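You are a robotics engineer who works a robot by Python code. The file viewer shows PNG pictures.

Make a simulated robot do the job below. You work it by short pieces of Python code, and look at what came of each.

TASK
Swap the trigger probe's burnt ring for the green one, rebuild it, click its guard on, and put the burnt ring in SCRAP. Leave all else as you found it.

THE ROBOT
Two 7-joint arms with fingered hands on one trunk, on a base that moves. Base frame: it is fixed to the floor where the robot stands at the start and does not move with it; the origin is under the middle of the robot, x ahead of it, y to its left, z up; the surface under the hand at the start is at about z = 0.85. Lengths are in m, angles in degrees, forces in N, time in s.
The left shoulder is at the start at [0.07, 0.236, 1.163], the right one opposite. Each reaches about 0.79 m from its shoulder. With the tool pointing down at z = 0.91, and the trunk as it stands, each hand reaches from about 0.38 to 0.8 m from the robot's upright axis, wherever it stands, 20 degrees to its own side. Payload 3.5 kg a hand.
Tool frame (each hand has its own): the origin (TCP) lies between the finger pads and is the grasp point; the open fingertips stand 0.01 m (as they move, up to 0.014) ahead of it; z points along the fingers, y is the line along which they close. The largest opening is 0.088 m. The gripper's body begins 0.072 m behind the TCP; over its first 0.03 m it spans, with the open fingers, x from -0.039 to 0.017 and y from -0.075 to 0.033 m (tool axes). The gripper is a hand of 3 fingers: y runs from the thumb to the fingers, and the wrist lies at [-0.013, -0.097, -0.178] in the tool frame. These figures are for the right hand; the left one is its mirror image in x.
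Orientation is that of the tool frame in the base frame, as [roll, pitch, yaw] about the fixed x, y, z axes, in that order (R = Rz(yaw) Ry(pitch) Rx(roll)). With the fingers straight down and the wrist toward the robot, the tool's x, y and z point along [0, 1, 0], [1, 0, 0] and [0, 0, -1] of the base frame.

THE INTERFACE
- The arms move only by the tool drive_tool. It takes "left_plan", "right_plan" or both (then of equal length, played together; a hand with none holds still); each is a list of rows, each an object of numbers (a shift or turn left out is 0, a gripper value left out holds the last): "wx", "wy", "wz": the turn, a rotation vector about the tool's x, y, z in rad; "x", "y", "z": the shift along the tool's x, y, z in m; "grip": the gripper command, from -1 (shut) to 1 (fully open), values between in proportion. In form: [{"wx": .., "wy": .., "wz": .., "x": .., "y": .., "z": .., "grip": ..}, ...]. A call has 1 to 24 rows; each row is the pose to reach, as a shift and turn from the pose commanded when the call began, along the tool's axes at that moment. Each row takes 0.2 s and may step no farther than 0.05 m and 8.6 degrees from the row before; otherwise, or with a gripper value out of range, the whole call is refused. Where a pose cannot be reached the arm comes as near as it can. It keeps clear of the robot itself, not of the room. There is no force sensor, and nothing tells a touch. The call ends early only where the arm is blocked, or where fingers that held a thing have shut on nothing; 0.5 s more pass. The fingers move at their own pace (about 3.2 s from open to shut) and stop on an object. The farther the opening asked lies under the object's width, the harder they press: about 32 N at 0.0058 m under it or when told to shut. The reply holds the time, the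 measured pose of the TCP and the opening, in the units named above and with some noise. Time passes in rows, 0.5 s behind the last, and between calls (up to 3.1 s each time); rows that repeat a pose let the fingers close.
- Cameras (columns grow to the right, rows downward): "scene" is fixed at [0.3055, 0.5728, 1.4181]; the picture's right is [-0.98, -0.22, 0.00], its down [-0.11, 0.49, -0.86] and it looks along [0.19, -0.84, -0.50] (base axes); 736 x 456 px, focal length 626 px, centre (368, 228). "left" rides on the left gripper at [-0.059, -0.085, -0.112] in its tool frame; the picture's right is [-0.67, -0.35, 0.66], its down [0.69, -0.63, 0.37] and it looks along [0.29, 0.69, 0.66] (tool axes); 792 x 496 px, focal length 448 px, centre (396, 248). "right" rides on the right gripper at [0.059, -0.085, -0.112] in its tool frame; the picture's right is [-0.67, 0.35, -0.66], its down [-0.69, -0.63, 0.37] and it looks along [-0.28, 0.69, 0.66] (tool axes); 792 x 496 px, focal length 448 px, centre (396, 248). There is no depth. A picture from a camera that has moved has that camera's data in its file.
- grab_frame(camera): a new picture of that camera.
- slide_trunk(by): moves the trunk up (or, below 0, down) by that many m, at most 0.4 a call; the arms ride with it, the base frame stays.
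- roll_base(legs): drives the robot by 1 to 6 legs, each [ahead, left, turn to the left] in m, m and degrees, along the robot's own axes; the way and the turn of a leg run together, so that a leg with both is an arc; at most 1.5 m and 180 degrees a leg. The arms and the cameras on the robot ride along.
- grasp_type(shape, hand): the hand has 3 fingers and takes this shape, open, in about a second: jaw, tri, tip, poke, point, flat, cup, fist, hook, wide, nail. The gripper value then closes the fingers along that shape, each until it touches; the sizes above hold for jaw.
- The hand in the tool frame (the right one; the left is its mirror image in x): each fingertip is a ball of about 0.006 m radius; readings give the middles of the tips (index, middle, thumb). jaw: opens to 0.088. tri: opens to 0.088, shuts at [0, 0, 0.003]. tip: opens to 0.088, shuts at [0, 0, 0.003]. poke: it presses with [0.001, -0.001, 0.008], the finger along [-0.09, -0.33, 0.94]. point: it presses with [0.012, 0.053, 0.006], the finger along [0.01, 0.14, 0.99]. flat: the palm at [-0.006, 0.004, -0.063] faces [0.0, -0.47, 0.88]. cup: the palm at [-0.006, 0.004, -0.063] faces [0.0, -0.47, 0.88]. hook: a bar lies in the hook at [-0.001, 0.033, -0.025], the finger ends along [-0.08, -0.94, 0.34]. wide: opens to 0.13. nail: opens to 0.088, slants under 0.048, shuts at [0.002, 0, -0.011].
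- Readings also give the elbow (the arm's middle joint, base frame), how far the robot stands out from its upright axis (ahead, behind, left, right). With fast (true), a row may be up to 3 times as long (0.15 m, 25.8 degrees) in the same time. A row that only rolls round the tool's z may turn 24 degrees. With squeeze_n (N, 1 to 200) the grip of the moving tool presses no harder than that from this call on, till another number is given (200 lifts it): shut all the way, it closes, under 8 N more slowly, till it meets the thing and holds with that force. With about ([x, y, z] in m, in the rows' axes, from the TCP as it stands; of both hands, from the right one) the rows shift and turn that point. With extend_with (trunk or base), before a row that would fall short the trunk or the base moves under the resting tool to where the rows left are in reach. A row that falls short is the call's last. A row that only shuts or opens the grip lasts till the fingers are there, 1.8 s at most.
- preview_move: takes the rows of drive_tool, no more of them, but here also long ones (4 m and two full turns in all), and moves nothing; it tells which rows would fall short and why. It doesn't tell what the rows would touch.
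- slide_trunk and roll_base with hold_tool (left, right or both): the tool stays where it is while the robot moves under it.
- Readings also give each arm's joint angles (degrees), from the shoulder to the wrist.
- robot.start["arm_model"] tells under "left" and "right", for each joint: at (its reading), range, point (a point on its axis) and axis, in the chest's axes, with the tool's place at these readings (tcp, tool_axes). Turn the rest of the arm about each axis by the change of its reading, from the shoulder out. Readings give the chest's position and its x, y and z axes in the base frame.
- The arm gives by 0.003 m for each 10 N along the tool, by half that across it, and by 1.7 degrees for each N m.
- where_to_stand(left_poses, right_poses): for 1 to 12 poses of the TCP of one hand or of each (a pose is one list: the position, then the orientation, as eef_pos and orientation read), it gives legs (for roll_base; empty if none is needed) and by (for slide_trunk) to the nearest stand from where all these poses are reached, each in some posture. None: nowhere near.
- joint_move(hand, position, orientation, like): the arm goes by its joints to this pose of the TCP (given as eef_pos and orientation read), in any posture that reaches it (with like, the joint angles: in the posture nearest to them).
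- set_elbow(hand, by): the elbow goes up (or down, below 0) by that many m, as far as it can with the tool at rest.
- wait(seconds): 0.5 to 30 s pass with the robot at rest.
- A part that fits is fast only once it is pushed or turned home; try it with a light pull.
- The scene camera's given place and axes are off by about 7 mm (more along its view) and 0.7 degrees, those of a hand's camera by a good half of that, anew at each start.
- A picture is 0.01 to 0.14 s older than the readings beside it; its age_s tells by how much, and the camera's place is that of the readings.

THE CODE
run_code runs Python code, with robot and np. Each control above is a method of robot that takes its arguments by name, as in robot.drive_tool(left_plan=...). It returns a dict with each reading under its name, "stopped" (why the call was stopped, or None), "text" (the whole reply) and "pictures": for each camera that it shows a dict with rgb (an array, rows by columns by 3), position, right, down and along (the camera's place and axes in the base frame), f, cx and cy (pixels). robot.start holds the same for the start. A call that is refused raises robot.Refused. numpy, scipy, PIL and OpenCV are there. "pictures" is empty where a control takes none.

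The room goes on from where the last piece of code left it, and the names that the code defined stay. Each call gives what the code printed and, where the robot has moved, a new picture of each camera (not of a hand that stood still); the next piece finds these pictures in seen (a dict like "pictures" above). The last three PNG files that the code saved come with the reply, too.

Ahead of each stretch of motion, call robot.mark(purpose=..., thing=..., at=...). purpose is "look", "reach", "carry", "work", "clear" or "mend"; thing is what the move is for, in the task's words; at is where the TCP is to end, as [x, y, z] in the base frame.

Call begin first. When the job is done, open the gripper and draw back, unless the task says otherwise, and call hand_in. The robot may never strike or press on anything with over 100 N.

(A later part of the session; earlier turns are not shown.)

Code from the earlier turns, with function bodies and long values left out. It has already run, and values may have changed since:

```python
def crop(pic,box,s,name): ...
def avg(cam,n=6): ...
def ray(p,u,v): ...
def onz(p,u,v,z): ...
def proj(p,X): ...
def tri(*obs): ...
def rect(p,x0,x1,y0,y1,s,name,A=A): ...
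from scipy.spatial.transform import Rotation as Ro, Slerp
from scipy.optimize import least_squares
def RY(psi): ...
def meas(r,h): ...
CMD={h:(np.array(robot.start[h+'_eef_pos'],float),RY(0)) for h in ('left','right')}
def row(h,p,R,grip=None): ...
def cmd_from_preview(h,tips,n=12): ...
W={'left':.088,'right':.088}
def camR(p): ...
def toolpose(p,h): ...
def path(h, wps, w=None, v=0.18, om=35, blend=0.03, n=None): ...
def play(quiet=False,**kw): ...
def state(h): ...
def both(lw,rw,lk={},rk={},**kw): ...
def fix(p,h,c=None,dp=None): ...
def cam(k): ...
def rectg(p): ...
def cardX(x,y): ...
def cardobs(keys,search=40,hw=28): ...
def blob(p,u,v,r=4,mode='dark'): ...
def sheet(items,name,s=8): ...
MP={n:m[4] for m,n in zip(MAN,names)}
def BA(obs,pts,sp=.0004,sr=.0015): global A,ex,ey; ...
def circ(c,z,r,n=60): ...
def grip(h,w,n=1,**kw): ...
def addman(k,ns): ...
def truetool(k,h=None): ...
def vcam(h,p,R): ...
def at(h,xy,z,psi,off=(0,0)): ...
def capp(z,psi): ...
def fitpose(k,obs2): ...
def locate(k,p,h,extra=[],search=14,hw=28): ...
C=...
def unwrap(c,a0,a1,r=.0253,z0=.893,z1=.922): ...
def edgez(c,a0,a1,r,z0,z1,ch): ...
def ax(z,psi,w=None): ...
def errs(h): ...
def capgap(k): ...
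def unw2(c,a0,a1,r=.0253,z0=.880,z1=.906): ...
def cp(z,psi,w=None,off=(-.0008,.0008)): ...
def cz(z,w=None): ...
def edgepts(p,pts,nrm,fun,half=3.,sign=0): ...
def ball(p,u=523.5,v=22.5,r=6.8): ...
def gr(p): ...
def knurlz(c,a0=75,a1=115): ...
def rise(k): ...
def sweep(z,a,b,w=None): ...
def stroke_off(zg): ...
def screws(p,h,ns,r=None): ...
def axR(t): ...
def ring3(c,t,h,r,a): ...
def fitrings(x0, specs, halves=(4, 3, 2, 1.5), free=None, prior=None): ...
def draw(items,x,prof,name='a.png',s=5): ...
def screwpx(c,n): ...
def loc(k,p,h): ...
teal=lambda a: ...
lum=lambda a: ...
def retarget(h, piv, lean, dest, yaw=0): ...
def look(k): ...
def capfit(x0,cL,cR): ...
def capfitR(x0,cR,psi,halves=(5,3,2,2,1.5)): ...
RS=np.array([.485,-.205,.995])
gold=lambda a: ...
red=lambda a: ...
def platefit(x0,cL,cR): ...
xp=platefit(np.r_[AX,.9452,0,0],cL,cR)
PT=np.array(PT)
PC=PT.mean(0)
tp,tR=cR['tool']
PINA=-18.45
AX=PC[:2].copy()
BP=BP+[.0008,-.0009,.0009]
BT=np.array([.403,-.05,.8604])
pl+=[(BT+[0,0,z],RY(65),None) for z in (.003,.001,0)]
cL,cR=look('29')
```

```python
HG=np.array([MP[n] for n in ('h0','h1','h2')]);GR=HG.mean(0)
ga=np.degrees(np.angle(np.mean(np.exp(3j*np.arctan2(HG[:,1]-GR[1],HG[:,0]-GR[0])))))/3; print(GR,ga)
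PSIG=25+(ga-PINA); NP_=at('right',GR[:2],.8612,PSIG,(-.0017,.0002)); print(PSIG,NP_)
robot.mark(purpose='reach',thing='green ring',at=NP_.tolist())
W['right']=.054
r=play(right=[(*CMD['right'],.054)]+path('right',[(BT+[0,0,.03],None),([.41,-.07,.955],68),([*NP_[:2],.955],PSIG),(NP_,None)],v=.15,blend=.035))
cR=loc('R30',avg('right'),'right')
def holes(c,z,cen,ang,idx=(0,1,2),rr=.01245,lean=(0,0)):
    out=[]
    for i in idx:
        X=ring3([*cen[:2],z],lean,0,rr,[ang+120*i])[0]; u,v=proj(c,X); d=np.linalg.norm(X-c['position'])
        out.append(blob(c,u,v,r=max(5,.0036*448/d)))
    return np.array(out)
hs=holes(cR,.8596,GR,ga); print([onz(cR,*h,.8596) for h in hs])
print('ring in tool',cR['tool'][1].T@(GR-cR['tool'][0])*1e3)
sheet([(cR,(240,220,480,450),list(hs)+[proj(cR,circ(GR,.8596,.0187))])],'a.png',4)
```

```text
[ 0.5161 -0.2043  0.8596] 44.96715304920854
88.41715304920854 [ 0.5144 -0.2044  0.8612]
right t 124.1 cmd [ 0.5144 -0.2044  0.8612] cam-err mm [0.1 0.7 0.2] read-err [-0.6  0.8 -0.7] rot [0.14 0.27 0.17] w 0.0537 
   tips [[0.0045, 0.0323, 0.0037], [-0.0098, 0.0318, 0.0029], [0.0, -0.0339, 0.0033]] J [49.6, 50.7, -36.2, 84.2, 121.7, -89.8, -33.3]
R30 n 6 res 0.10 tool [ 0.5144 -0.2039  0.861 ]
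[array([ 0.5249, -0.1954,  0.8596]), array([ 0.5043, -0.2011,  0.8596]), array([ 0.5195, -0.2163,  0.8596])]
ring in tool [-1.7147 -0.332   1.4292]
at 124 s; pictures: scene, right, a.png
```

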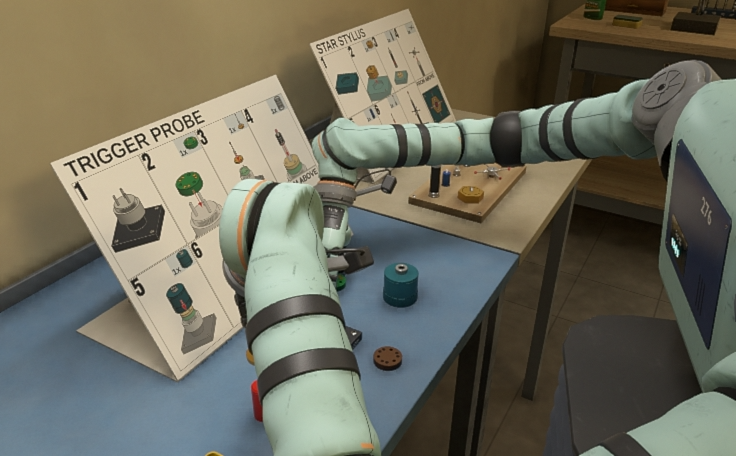

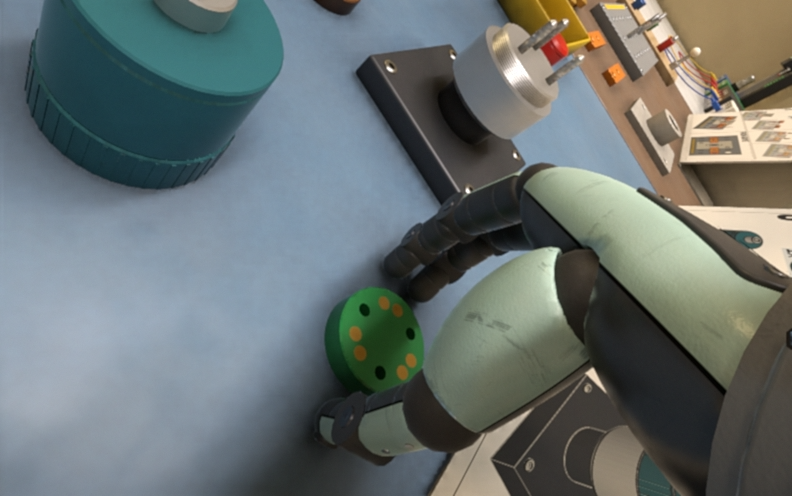

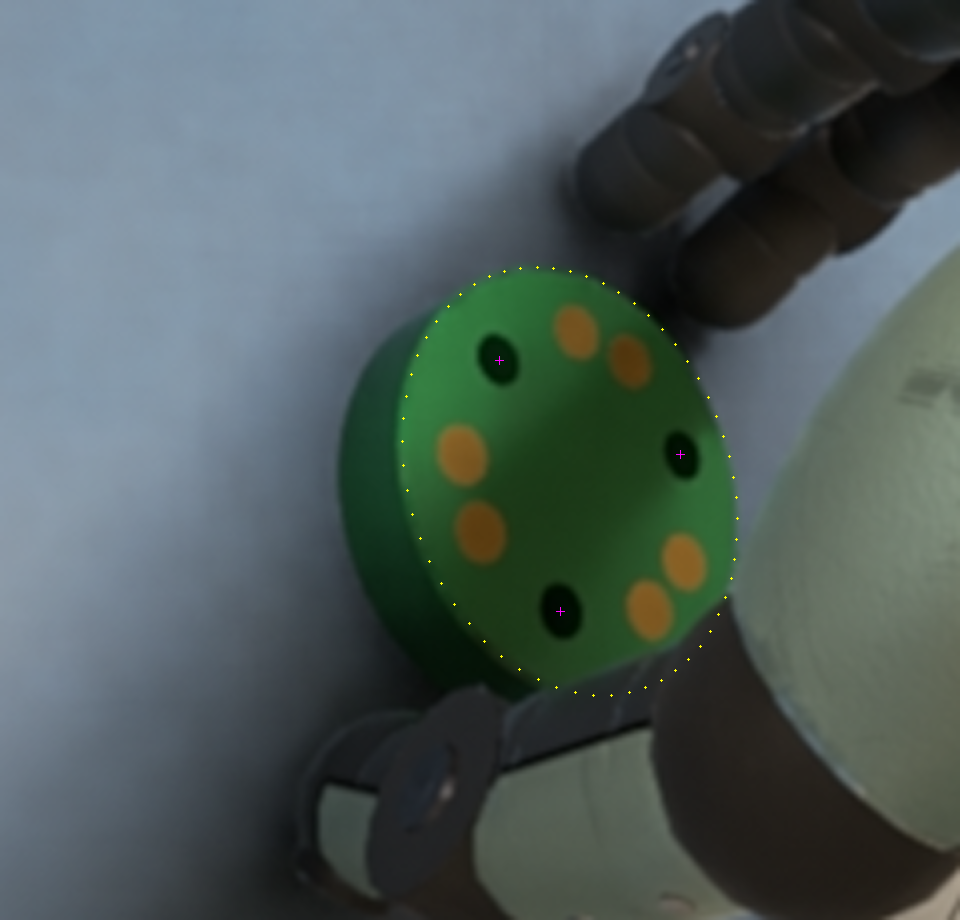

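```python
r=grip('right',0.,1,squeeze_n=10)
R31=avg('right')
HP=at('right',AX,.9465,25,(-.0017,.0002))
if .024<r['right_gripper_width']<.04:
    robot.mark(purpose='carry',thing='green ring',at=[*HP[:2],.923])
    r=play(right=path('right',[([*NP_[:2],.925],PSIG-5),([.508,-.135,.965],55),([*HP[:2],.967],25),(HP,None)],v=.13,blend=.025))
cL,cR=look('32')
sheet([(cR,(240,220,480,450),[]),(cL,(470,0,700,200),[])],'a.png',4)
```

```text
right t 125.8 cmd [ 0.5144 -0.2044  0.8612] cam-err mm [0.1 0.8 0.7] read-err [-0.5  0.8 -0.2] rot [0.08 0.2  0.14] w 0.0309 
   tips [[0.0054, 0.0209, 0.0035], [-0.0089, 0.0208, 0.0026], [0.0001, -0.024, 0.0025]] J [49.6, 50.8, -36.2, 84.3, 121.6, -89.8, -33.3]
right t 129.1 cmd [ 0.5011 -0.0581  0.9465] cam-err mm [-2.2 -0.1 -0.1] read-err [-0.9  0.1  1.2] rot [ 0.   -0.12  0.02] w 0.0308 
   tips [[0.0054, 0.02, 0.0034], [-0.0089, 0.0208, 0.0026], [-0.001, -0.024, 0.002]] J [67.5, 45.1, -53.9, 114.1, 75.3, -93.5, 79.9]
L32 n 126 res 0.09 tool [0.5203 0.0787 0.9845]
R32 n 51 res 0.17 tool [ 0.5003 -0.0577  0.9474]
at 129 s; pictures: scene, right, a.png
```

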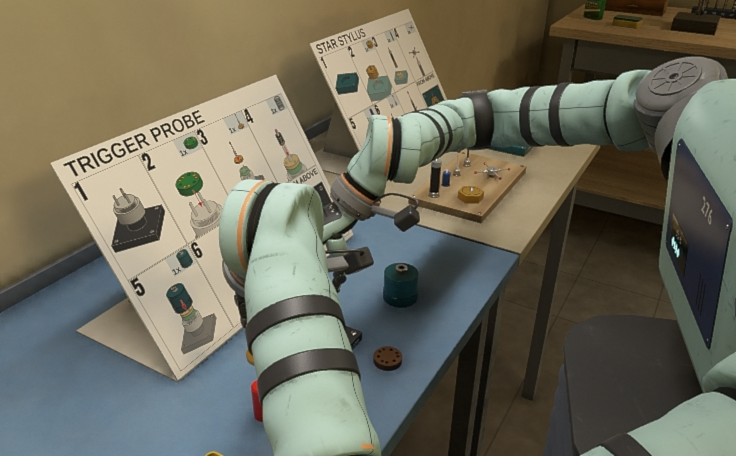

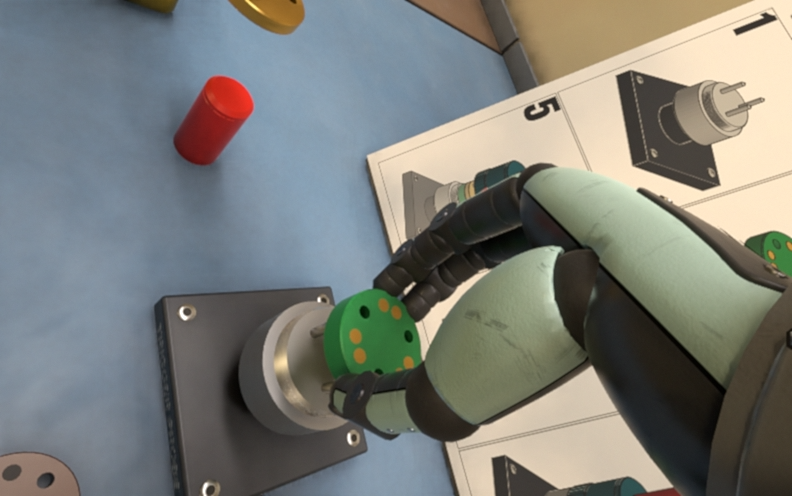

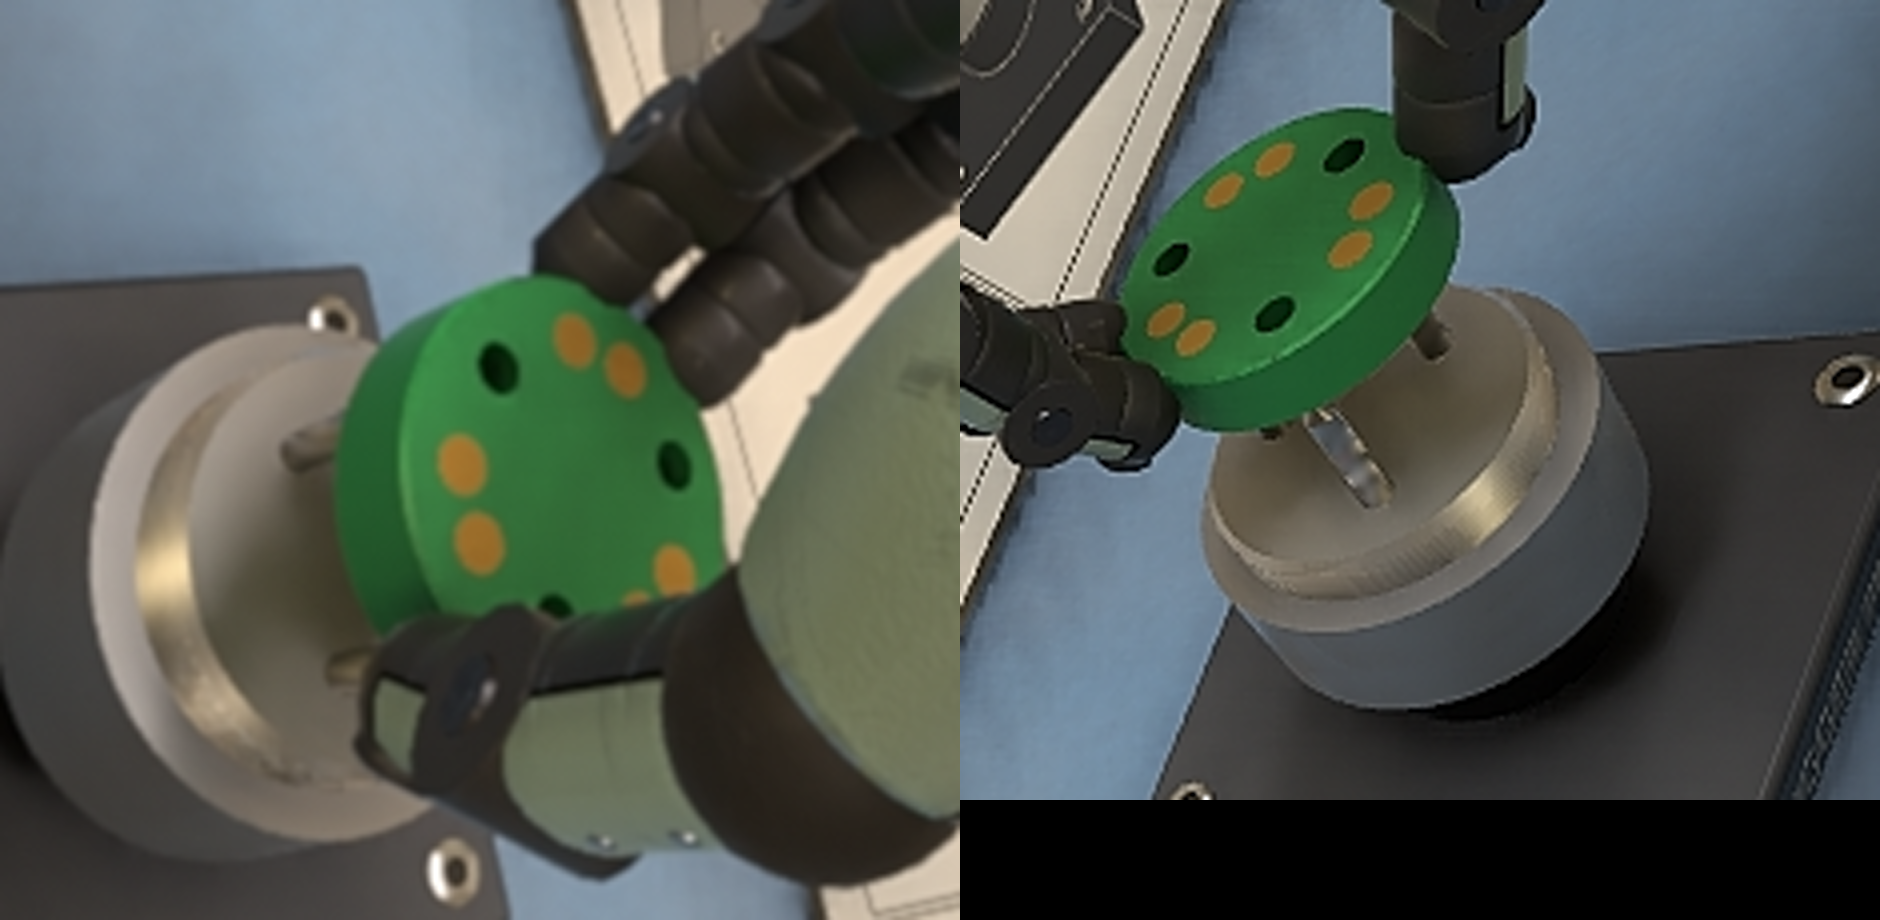

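```python
c=C['R30'];pp=[]
for u,v in ((577,332),(630,362),(462,455),(481,532),(684,562),(650,610)):
    X=onz(c,*blob(c,240+u/4,220+v/4,r=8.5,mode='gold'),.8597)-GR; pp.append((np.hypot(*X[:2]),(np.degrees(np.arctan2(X[1],X[0]))-ga)%120-60))
print(np.array(pp)); PR=np.mean([p[0] for p in pp]);PA=np.mean([abs(p[1]) for p in pp])
def ringpts(x):
    H=ring3(x[:3],x[3:5],0,.01245,x[5]+np.array([0,120,240]));Pd=ring3(x[:3],x[3:5],.0001,PR,x[5]+np.array([60-PA,60+PA,180-PA,180+PA,300-PA,300+PA]))
    return np.vstack([H,Pd])
def ringfit(x0,views):
    x=np.array(x0,float)
    for it in range(3):
        O=[]
        for c,idx in views:
            X=ringpts(x)
            for i in idx:
                d=np.linalg.norm(X[i]-c['position']); O.append((c,i,np.array(blob(c,*proj(c,X[i]),r=(.0034 if i<3 else .0029)*448/d,mode='dark' if i<3 else 'gold'))))
        s=least_squares(lambda y:np.concatenate([proj(c,ringpts(y)[i])-uv for c,i,uv in O]),x,loss='soft_l1',f_scale=.4,x_scale=[1e-3]*3+[.02]*2+[1]);x=s.x
    print('ring',x[:3],'lean',np.round(np.degrees(x[3:5]),1),'ang %.1f'%x[5],'res %.2f'%np.median(np.abs(s.fun))); return x
xr=ringfit([*AX,.9458,0,0,PINA],[(cL,range(9)),(cR,(0,1,3,4,5,6,8))])
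print('foot offset mm',(ring3(xr[:3],xr[3:5],-.0098,0,[0])[0,:2]-AX)*1e3)
sheet([(cR,(310,275,440,390),list(proj(cR,ringpts(xr)))),(cL,(500,15,630,145),list(proj(cL,ringpts(xr)))+list(proj(cL,PT))+list(proj(cL,PT*[1,1,0]+[0,0,.9116])))],'a.png',7)
```

```text
[[  0.0128  14.0434]
 [  0.0129 -14.8936]
 [  0.013  -14.2267]
 [  0.013   15.0569]
 [  0.0132  14.3015]
 [  0.0131 -13.9563]]
ring [ 0.5002 -0.0601  0.9452] lean [ 1.3 -2.8] ang -18.2 res 0.19
foot offset mm [-1.9489 -0.131 ]
at 129 s; pictures: a.png
```

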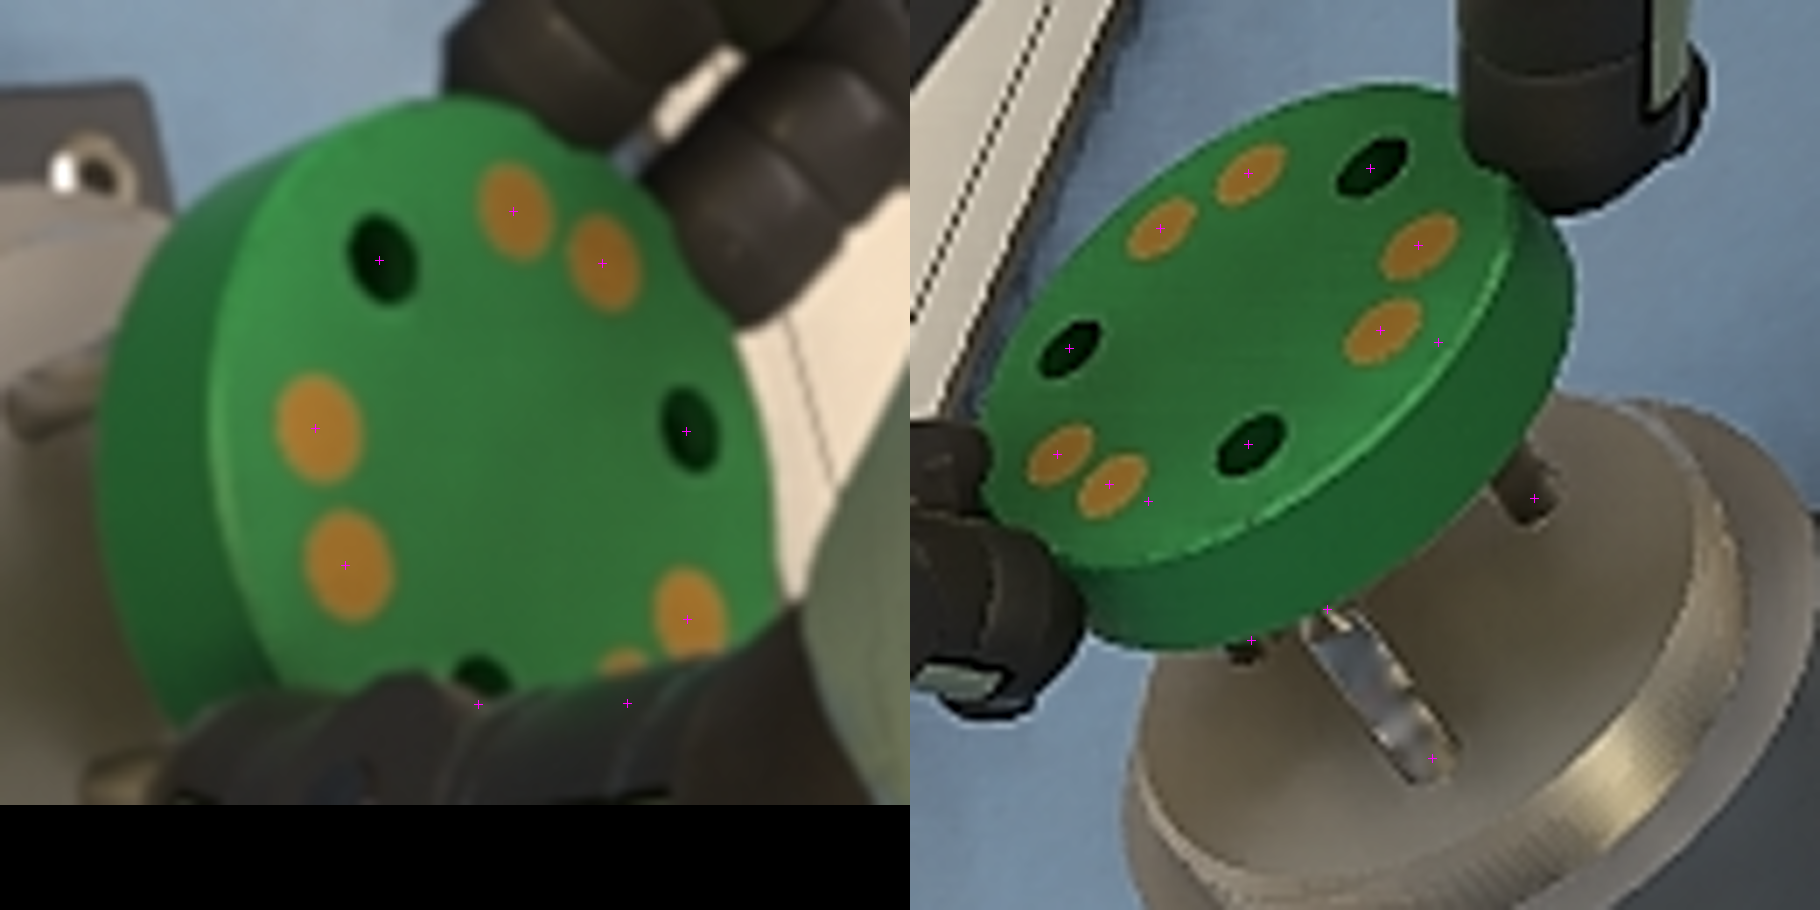

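```python
foot=ring3(xr[:3],xr[3:5],-.0098,0,[0])[0]
p1,R1_=retarget('right',foot,xr[3:5],[*AX,.9308],yaw=PINA-xr[5])
r=play(right=path('right',[(p1,R1_)],n=4))
cL,cR=look('33')
xr=ringfit([*AX,.9406,0,0,PINA],[(cL,range(9)),(cR,(0,1,3,4,5,6,8))])
foot=ring3(xr[:3],xr[3:5],-.0098,0,[0])[0];print('foot offset mm',(foot[:2]-AX)*1e3)
sheet([(cR,(310,275,440,390),list(proj(cR,ringpts(xr)))),(cL,(500,15,630,145),list(proj(cL,ringpts(xr))))],'a.png',6)
```

```text
right t 130.4 cmd [ 0.5028 -0.0574  0.9418] cam-err mm [-0.1  0.9  0.7] read-err [ 0.  -1.1 -0.6] rot [-0.02  0.2  -0.09] w 0.0317 
   tips [[0.0054, 0.02, 0.0034], [-0.0089, 0.0204, 0.0027], [0.0008, -0.0237, 0.0021]] J [68.7, 43.8, -55.9, 113.3, 74.5, -96.3, 81.3]
L33 n 118 res 0.10 tool [0.5204 0.0789 0.9845]
R33 n 51 res 0.16 tool [ 0.5023 -0.0573  0.9423]
ring [ 0.5019 -0.0592  0.9405] lean [-0.6  2. ] ang -20.6 res 0.14
foot offset mm [ 0.0564 -0.019 ]
at 130 s; pictures: scene, right, a.png
```

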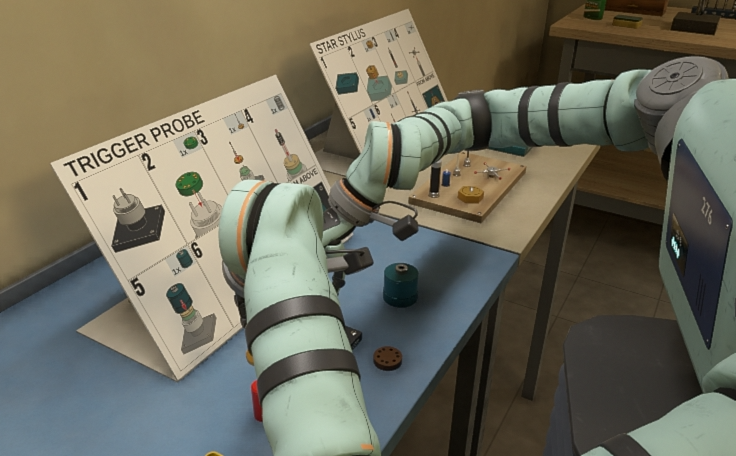

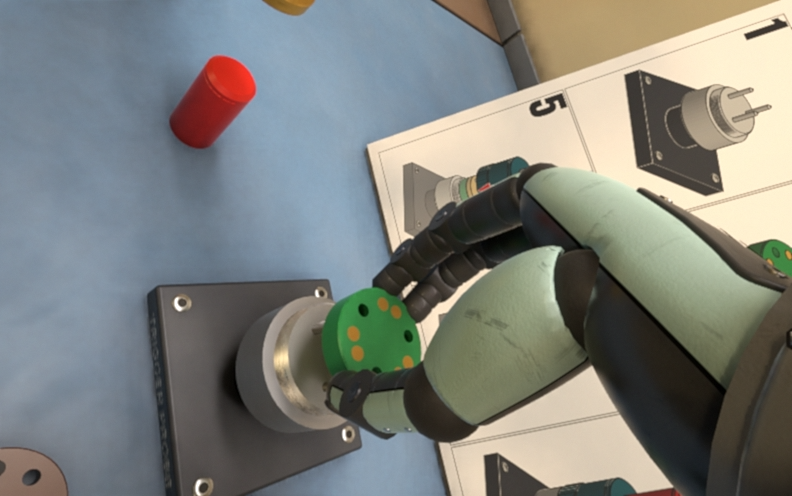

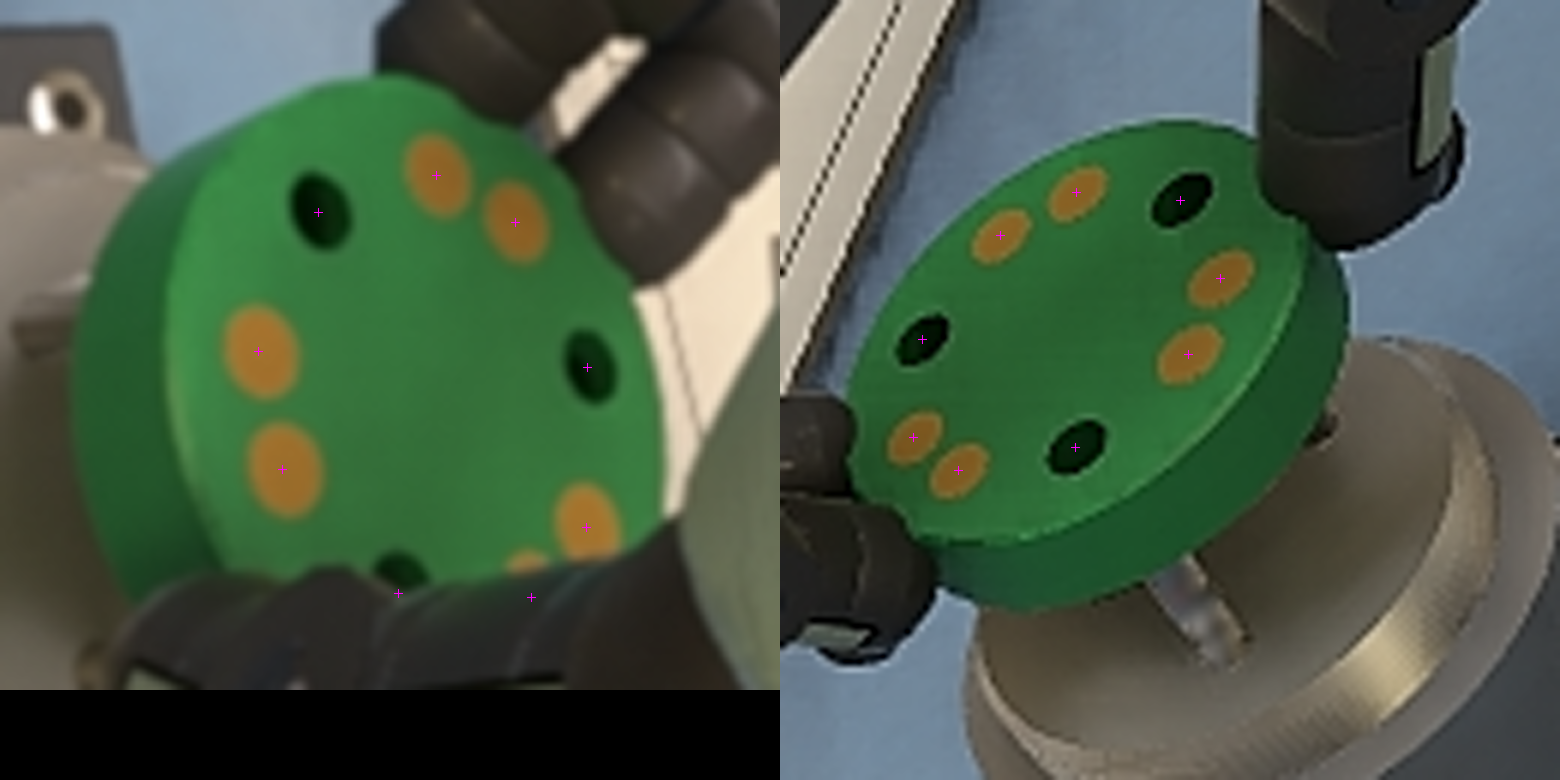

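```python
p1,R1_=retarget('right',foot,xr[3:5]*.6,[*AX,.9302],yaw=(PINA-xr[5])*.7)
r=play(right=[(p1-[0,0,z],R1_,None) for z in (0,.001,.0025,.004,.006,.008)])
cL,cR=look('34')
xr=ringfit([*AX,.9320,0,0,PINA],[(cL,range(3,9)),(cR,(3,4,5,6,8))])
sheet([(cR,(290,265,440,400),list(proj(cR,ringpts(xr)))),(cL,(500,25,650,170),list(proj(cL,ringpts(xr))))],'a.png',6)
```

```text
right t 132.0 cmd [ 0.5027 -0.0576  0.9333] cam-err mm [0.4 0.8 0.9] read-err [ 0.3 -0.5 -0.4] rot [-0.18 -0.22  0.24] w 0.031 
   tips [[0.0054, 0.02, 0.0034], [-0.0094, 0.0212, 0.0031], [0.0003, -0.0235, 0.0036]] J [66.7, 44.2, -55.3, 113.3, 72.7, -92.7, 77.8]
L34 n 119 res 0.10 tool [0.5203 0.0787 0.9844]
R34 n 49 res 0.20 tool [ 0.5021 -0.0575  0.9339]
ring [ 0.5019 -0.0597  0.932 ] lean [-1.2  0.3] ang -17.4 res 0.12
at 132 s; pictures: scene, right, a.png
```

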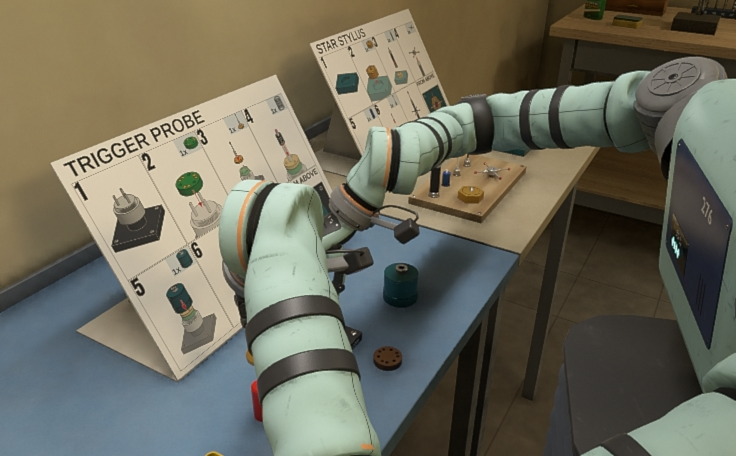

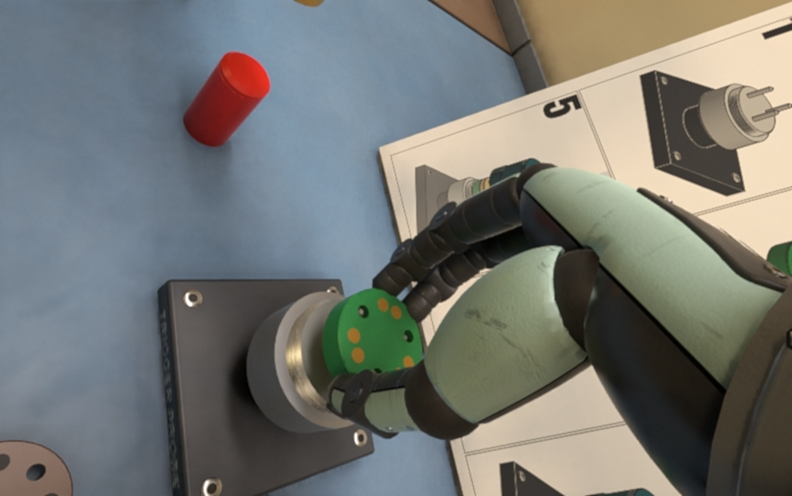

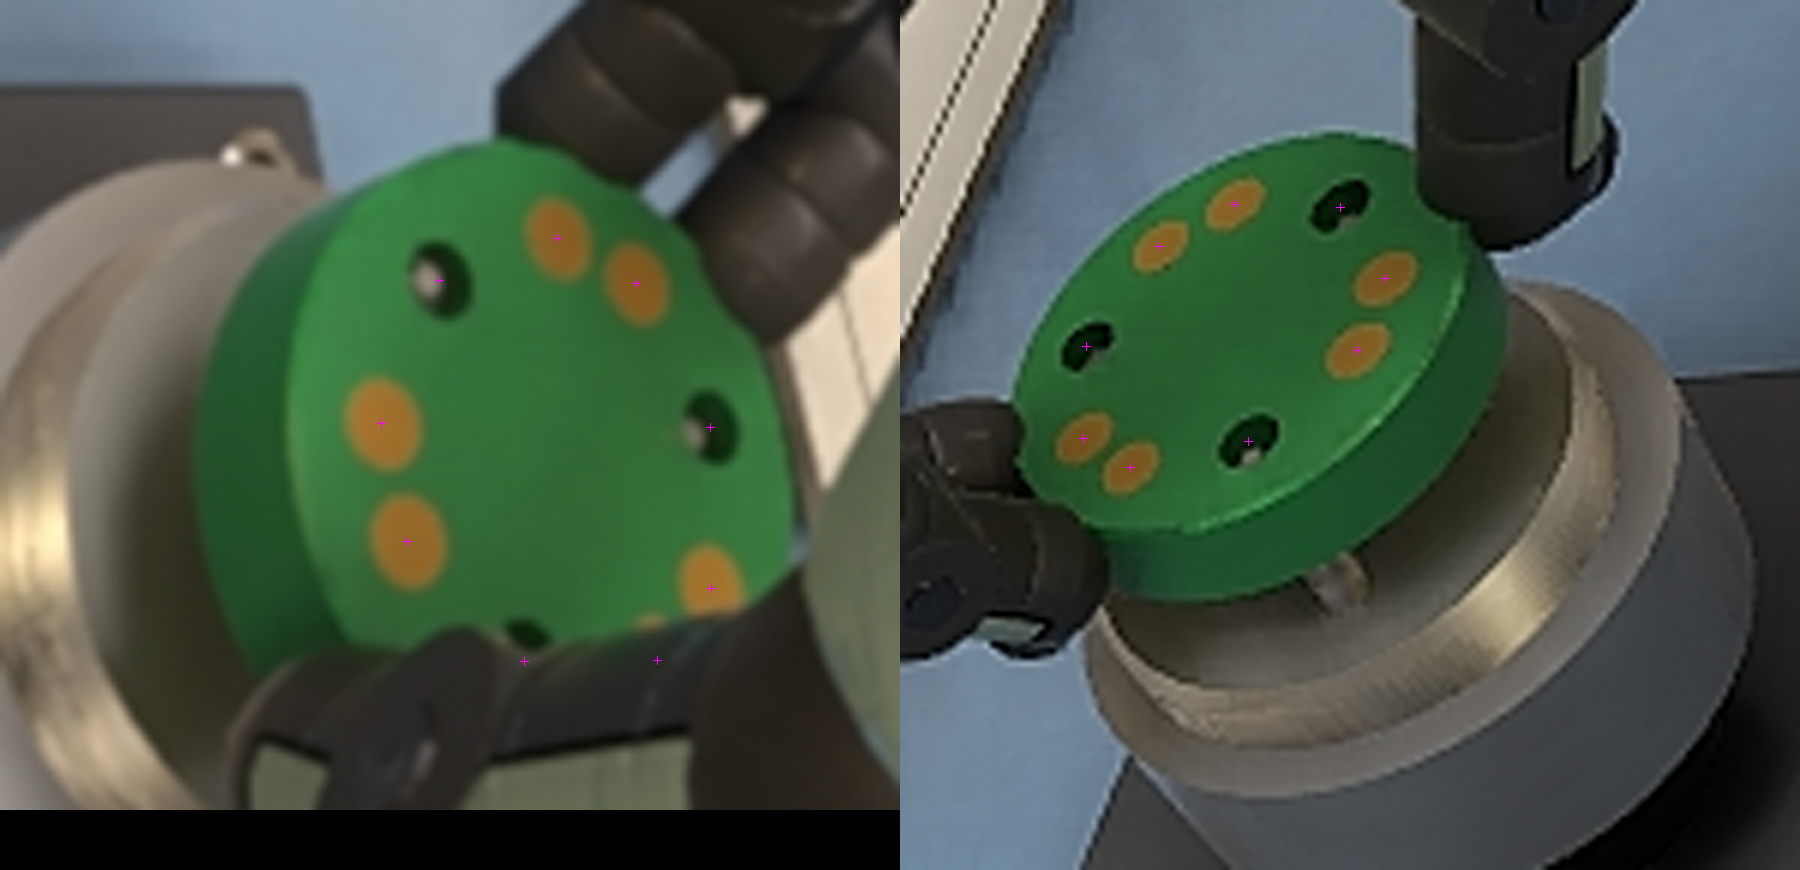

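```python
p1,R1_=CMD['right']
robot.mark(purpose='work',thing='green ring',at=(p1-[0,0,.0125]).tolist())
r=play(right=[(p1-[0,0,z],R1_,None) for z in (.002,.005,.008,.0105,.0125)])
cL,cR=look('35')
xr=ringfit([*AX,.9215,0,0,PINA],[(cL,range(3,9)),(cR,(3,5,6))])
sheet([(cR,(270,265,440,400),list(proj(cR,ringpts(xr)))),(cL,(500,40,650,185),list(proj(cL,ringpts(xr))))],'a.png',5.5)
```

```text
right t 133.4 cmd [ 0.5027 -0.0576  0.9208] cam-err mm [0.5 0.4 1.1] read-err [-0.   0.7  1.8] rot [-0.1  -0.23  0.18] w 0.0313 
   tips [[0.0054, 0.02, 0.0034], [-0.0097, 0.0202, 0.0032], [0.0003, -0.0235, 0.0036]] J [65.4, 43.7, -55.8, 112.5, 70.6, -91.3, 77.0]
L35 n 115 res 0.10 tool [0.52   0.079  0.9848]
R35 n 42 res 0.25 tool [ 0.5026 -0.057   0.9222]
ring [ 0.5024 -0.0594  0.9213] lean [-0.2  0.3] ang -17.5 res 0.15
at 133 s; pictures: scene, right, a.png
```

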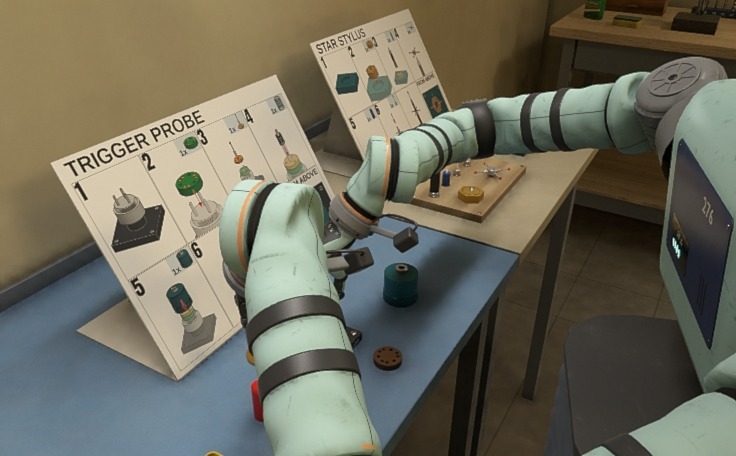

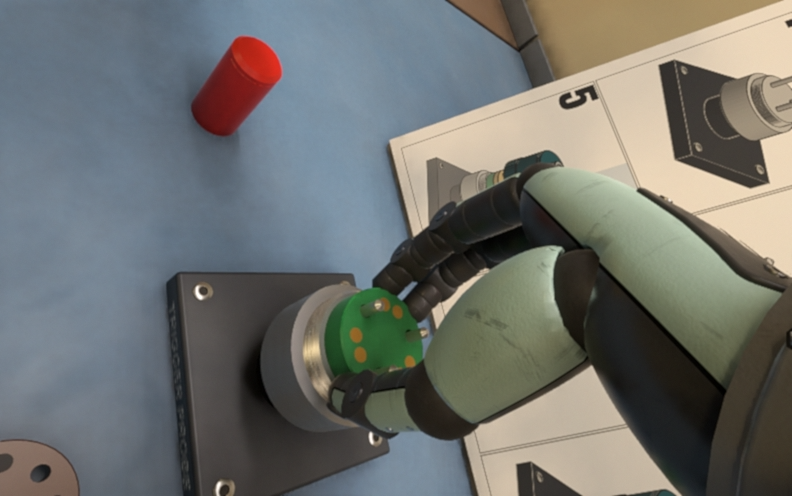

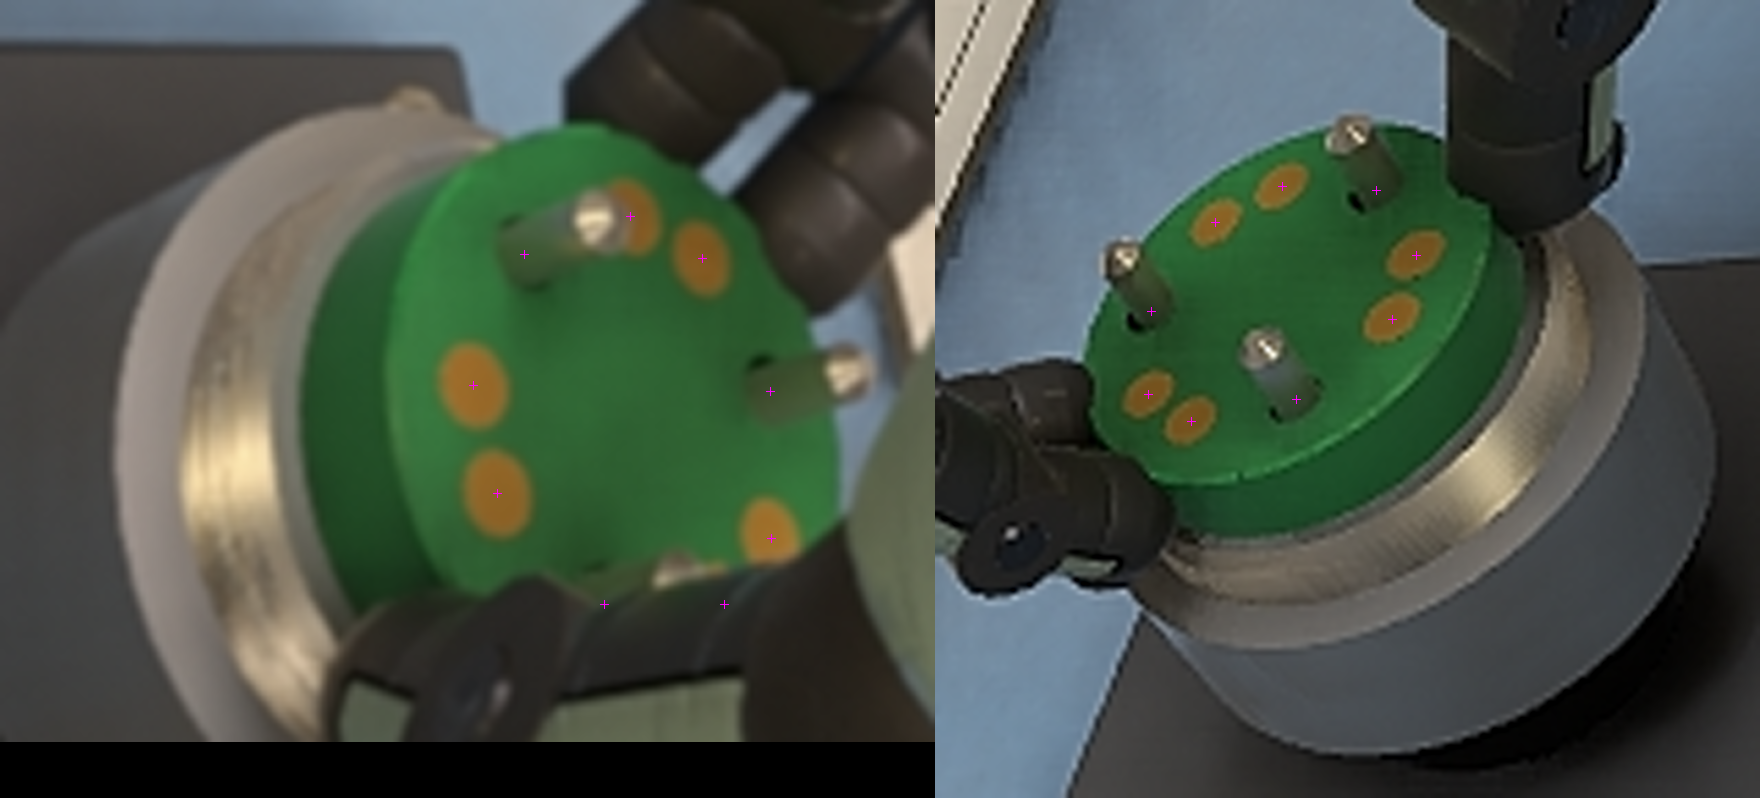

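```python
def plateholes(x,views,ang):
    x=np.r_[x[:5],ang]; x0=x.copy()
    for it in range(2):
        O=[]
        for c,idx in views:
            X=ringpts(x)
            for i in idx:
                d=np.linalg.norm(X[i]-c['position']); O.append((c,i,np.array(blob(c,*proj(c,X[i]),r=.003*448/d))))
        s=least_squares(lambda y:np.concatenate([proj(c,ringpts(y)[i])-uv for c,i,uv in O]+[(y-x0)[:5]/np.array([.0006]*3+[.02]*2)]),x,x_scale=[1e-3]*3+[.02]*2+[1]);x=s.x
    print('plate',x[:3],'lean',np.round(np.degrees(x[3:5]),1),'ang %.1f'%x[5],'res %.2f'%np.median(np.abs(s.fun))); return x
x25=plateholes(xp,[(C['L25'],(1,2)),(C['R25'],(0,2))],PINA)
Q=Ro.from_euler('z',PINA-x25[5],degrees=True).as_matrix()@axR(x25[3:5]).T
SP2=np.array([*AX,.9405])+Q@(C['L25']['tool'][0]-x25[:3]);SR2=Q@RY(-45); print(SP2)
robot.mark(purpose='clear',thing='green ring',at=RS.tolist())
p0,Rc=CMD['right'];W['right']=.054
CMD_=CMD['right']
pl=[(p0+[0,0,.001],Rc,None),(p0+[0,0,.001],Rc,.054)]
CMD['right']=(p0+[0,0,.001],Rc); pl+=path('right',[(p0+[0,0,.05],25),(RS,45)],v=.15,w=.066,blend=.025); CMD['right']=CMD_
r=play(right=pl)
robot.mark(purpose='carry',thing='stylus with its spring',at=(SP2-[0,0,.014]).tolist())
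r=play(left=path('left',[([SP2[0],SP2[1],.987],SR2),(SP2,SR2)],v=.1,blend=.012))
cL,cR=look('36')
xq=plateholes(platefit(np.r_[AX,.9405,0,0],cL,cR),[(cL,(1,2)),(cR,(0,2))],PINA)
sheet([(c,b,list(proj(c,ringpts(xq)[:3]))+[proj(c,ring3(xq[:3],xq[3:5],0,.0187,np.arange(0,360,6)))]) for c,b in ((cR,(200,0,380,190)),(cL,(380,260,580,450)))],'a.png',5)
```

```text
plate [ 0.5005 -0.0579  0.9453] lean [ 4.6 -0.2] ang -18.0 res 0.37
[ 0.4992 -0.0605  0.9684]
right t 137.1 cmd [ 0.485 -0.205  0.995] cam-err mm [-0.2  0.5  1. ] read-err [-1.   0.6  0.7] rot [ 0.17 -0.13  0.31] w 0.0655 
   tips [[0.005, 0.0384, 0.0021], [-0.0091, 0.0394, 0.0025], [0.0, -0.0392, 0.0029]] J [54.0, 71.1, -34.5, 116.4, 102.9, -77.5, 30.1]
left t 139.5 cmd [ 0.4992 -0.0605  0.9684] cam-err mm [ 0.8 -1.1 -0.8] read-err [ 0.2  0.4 -0.3] rot [-0.21  0.05 -0.07] w 0.0003 
   tips [[-0.0048, 0.0043, 0.0023], [0.0093, 0.0058, 0.0038], [0.0001, -0.0048, 0.0026]] J [68.8, 23.9, -47.5, 101.7, 72.5, -95.0, 58.2]
L36 n 157 res 0.08 tool [ 0.5    -0.0611  0.9679]
R36 n 154 res 0.08 tool [ 0.4847 -0.205   0.9955]
fit [ 0.5022 -0.0607  0.9394] lean deg [0.9 0.5] res 0.05
plate [ 0.5024 -0.0605  0.9398] lean [1.  0.6] ang -19.2 res 0.33
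at 139 s; pictures: scene, right, left, a.png
```

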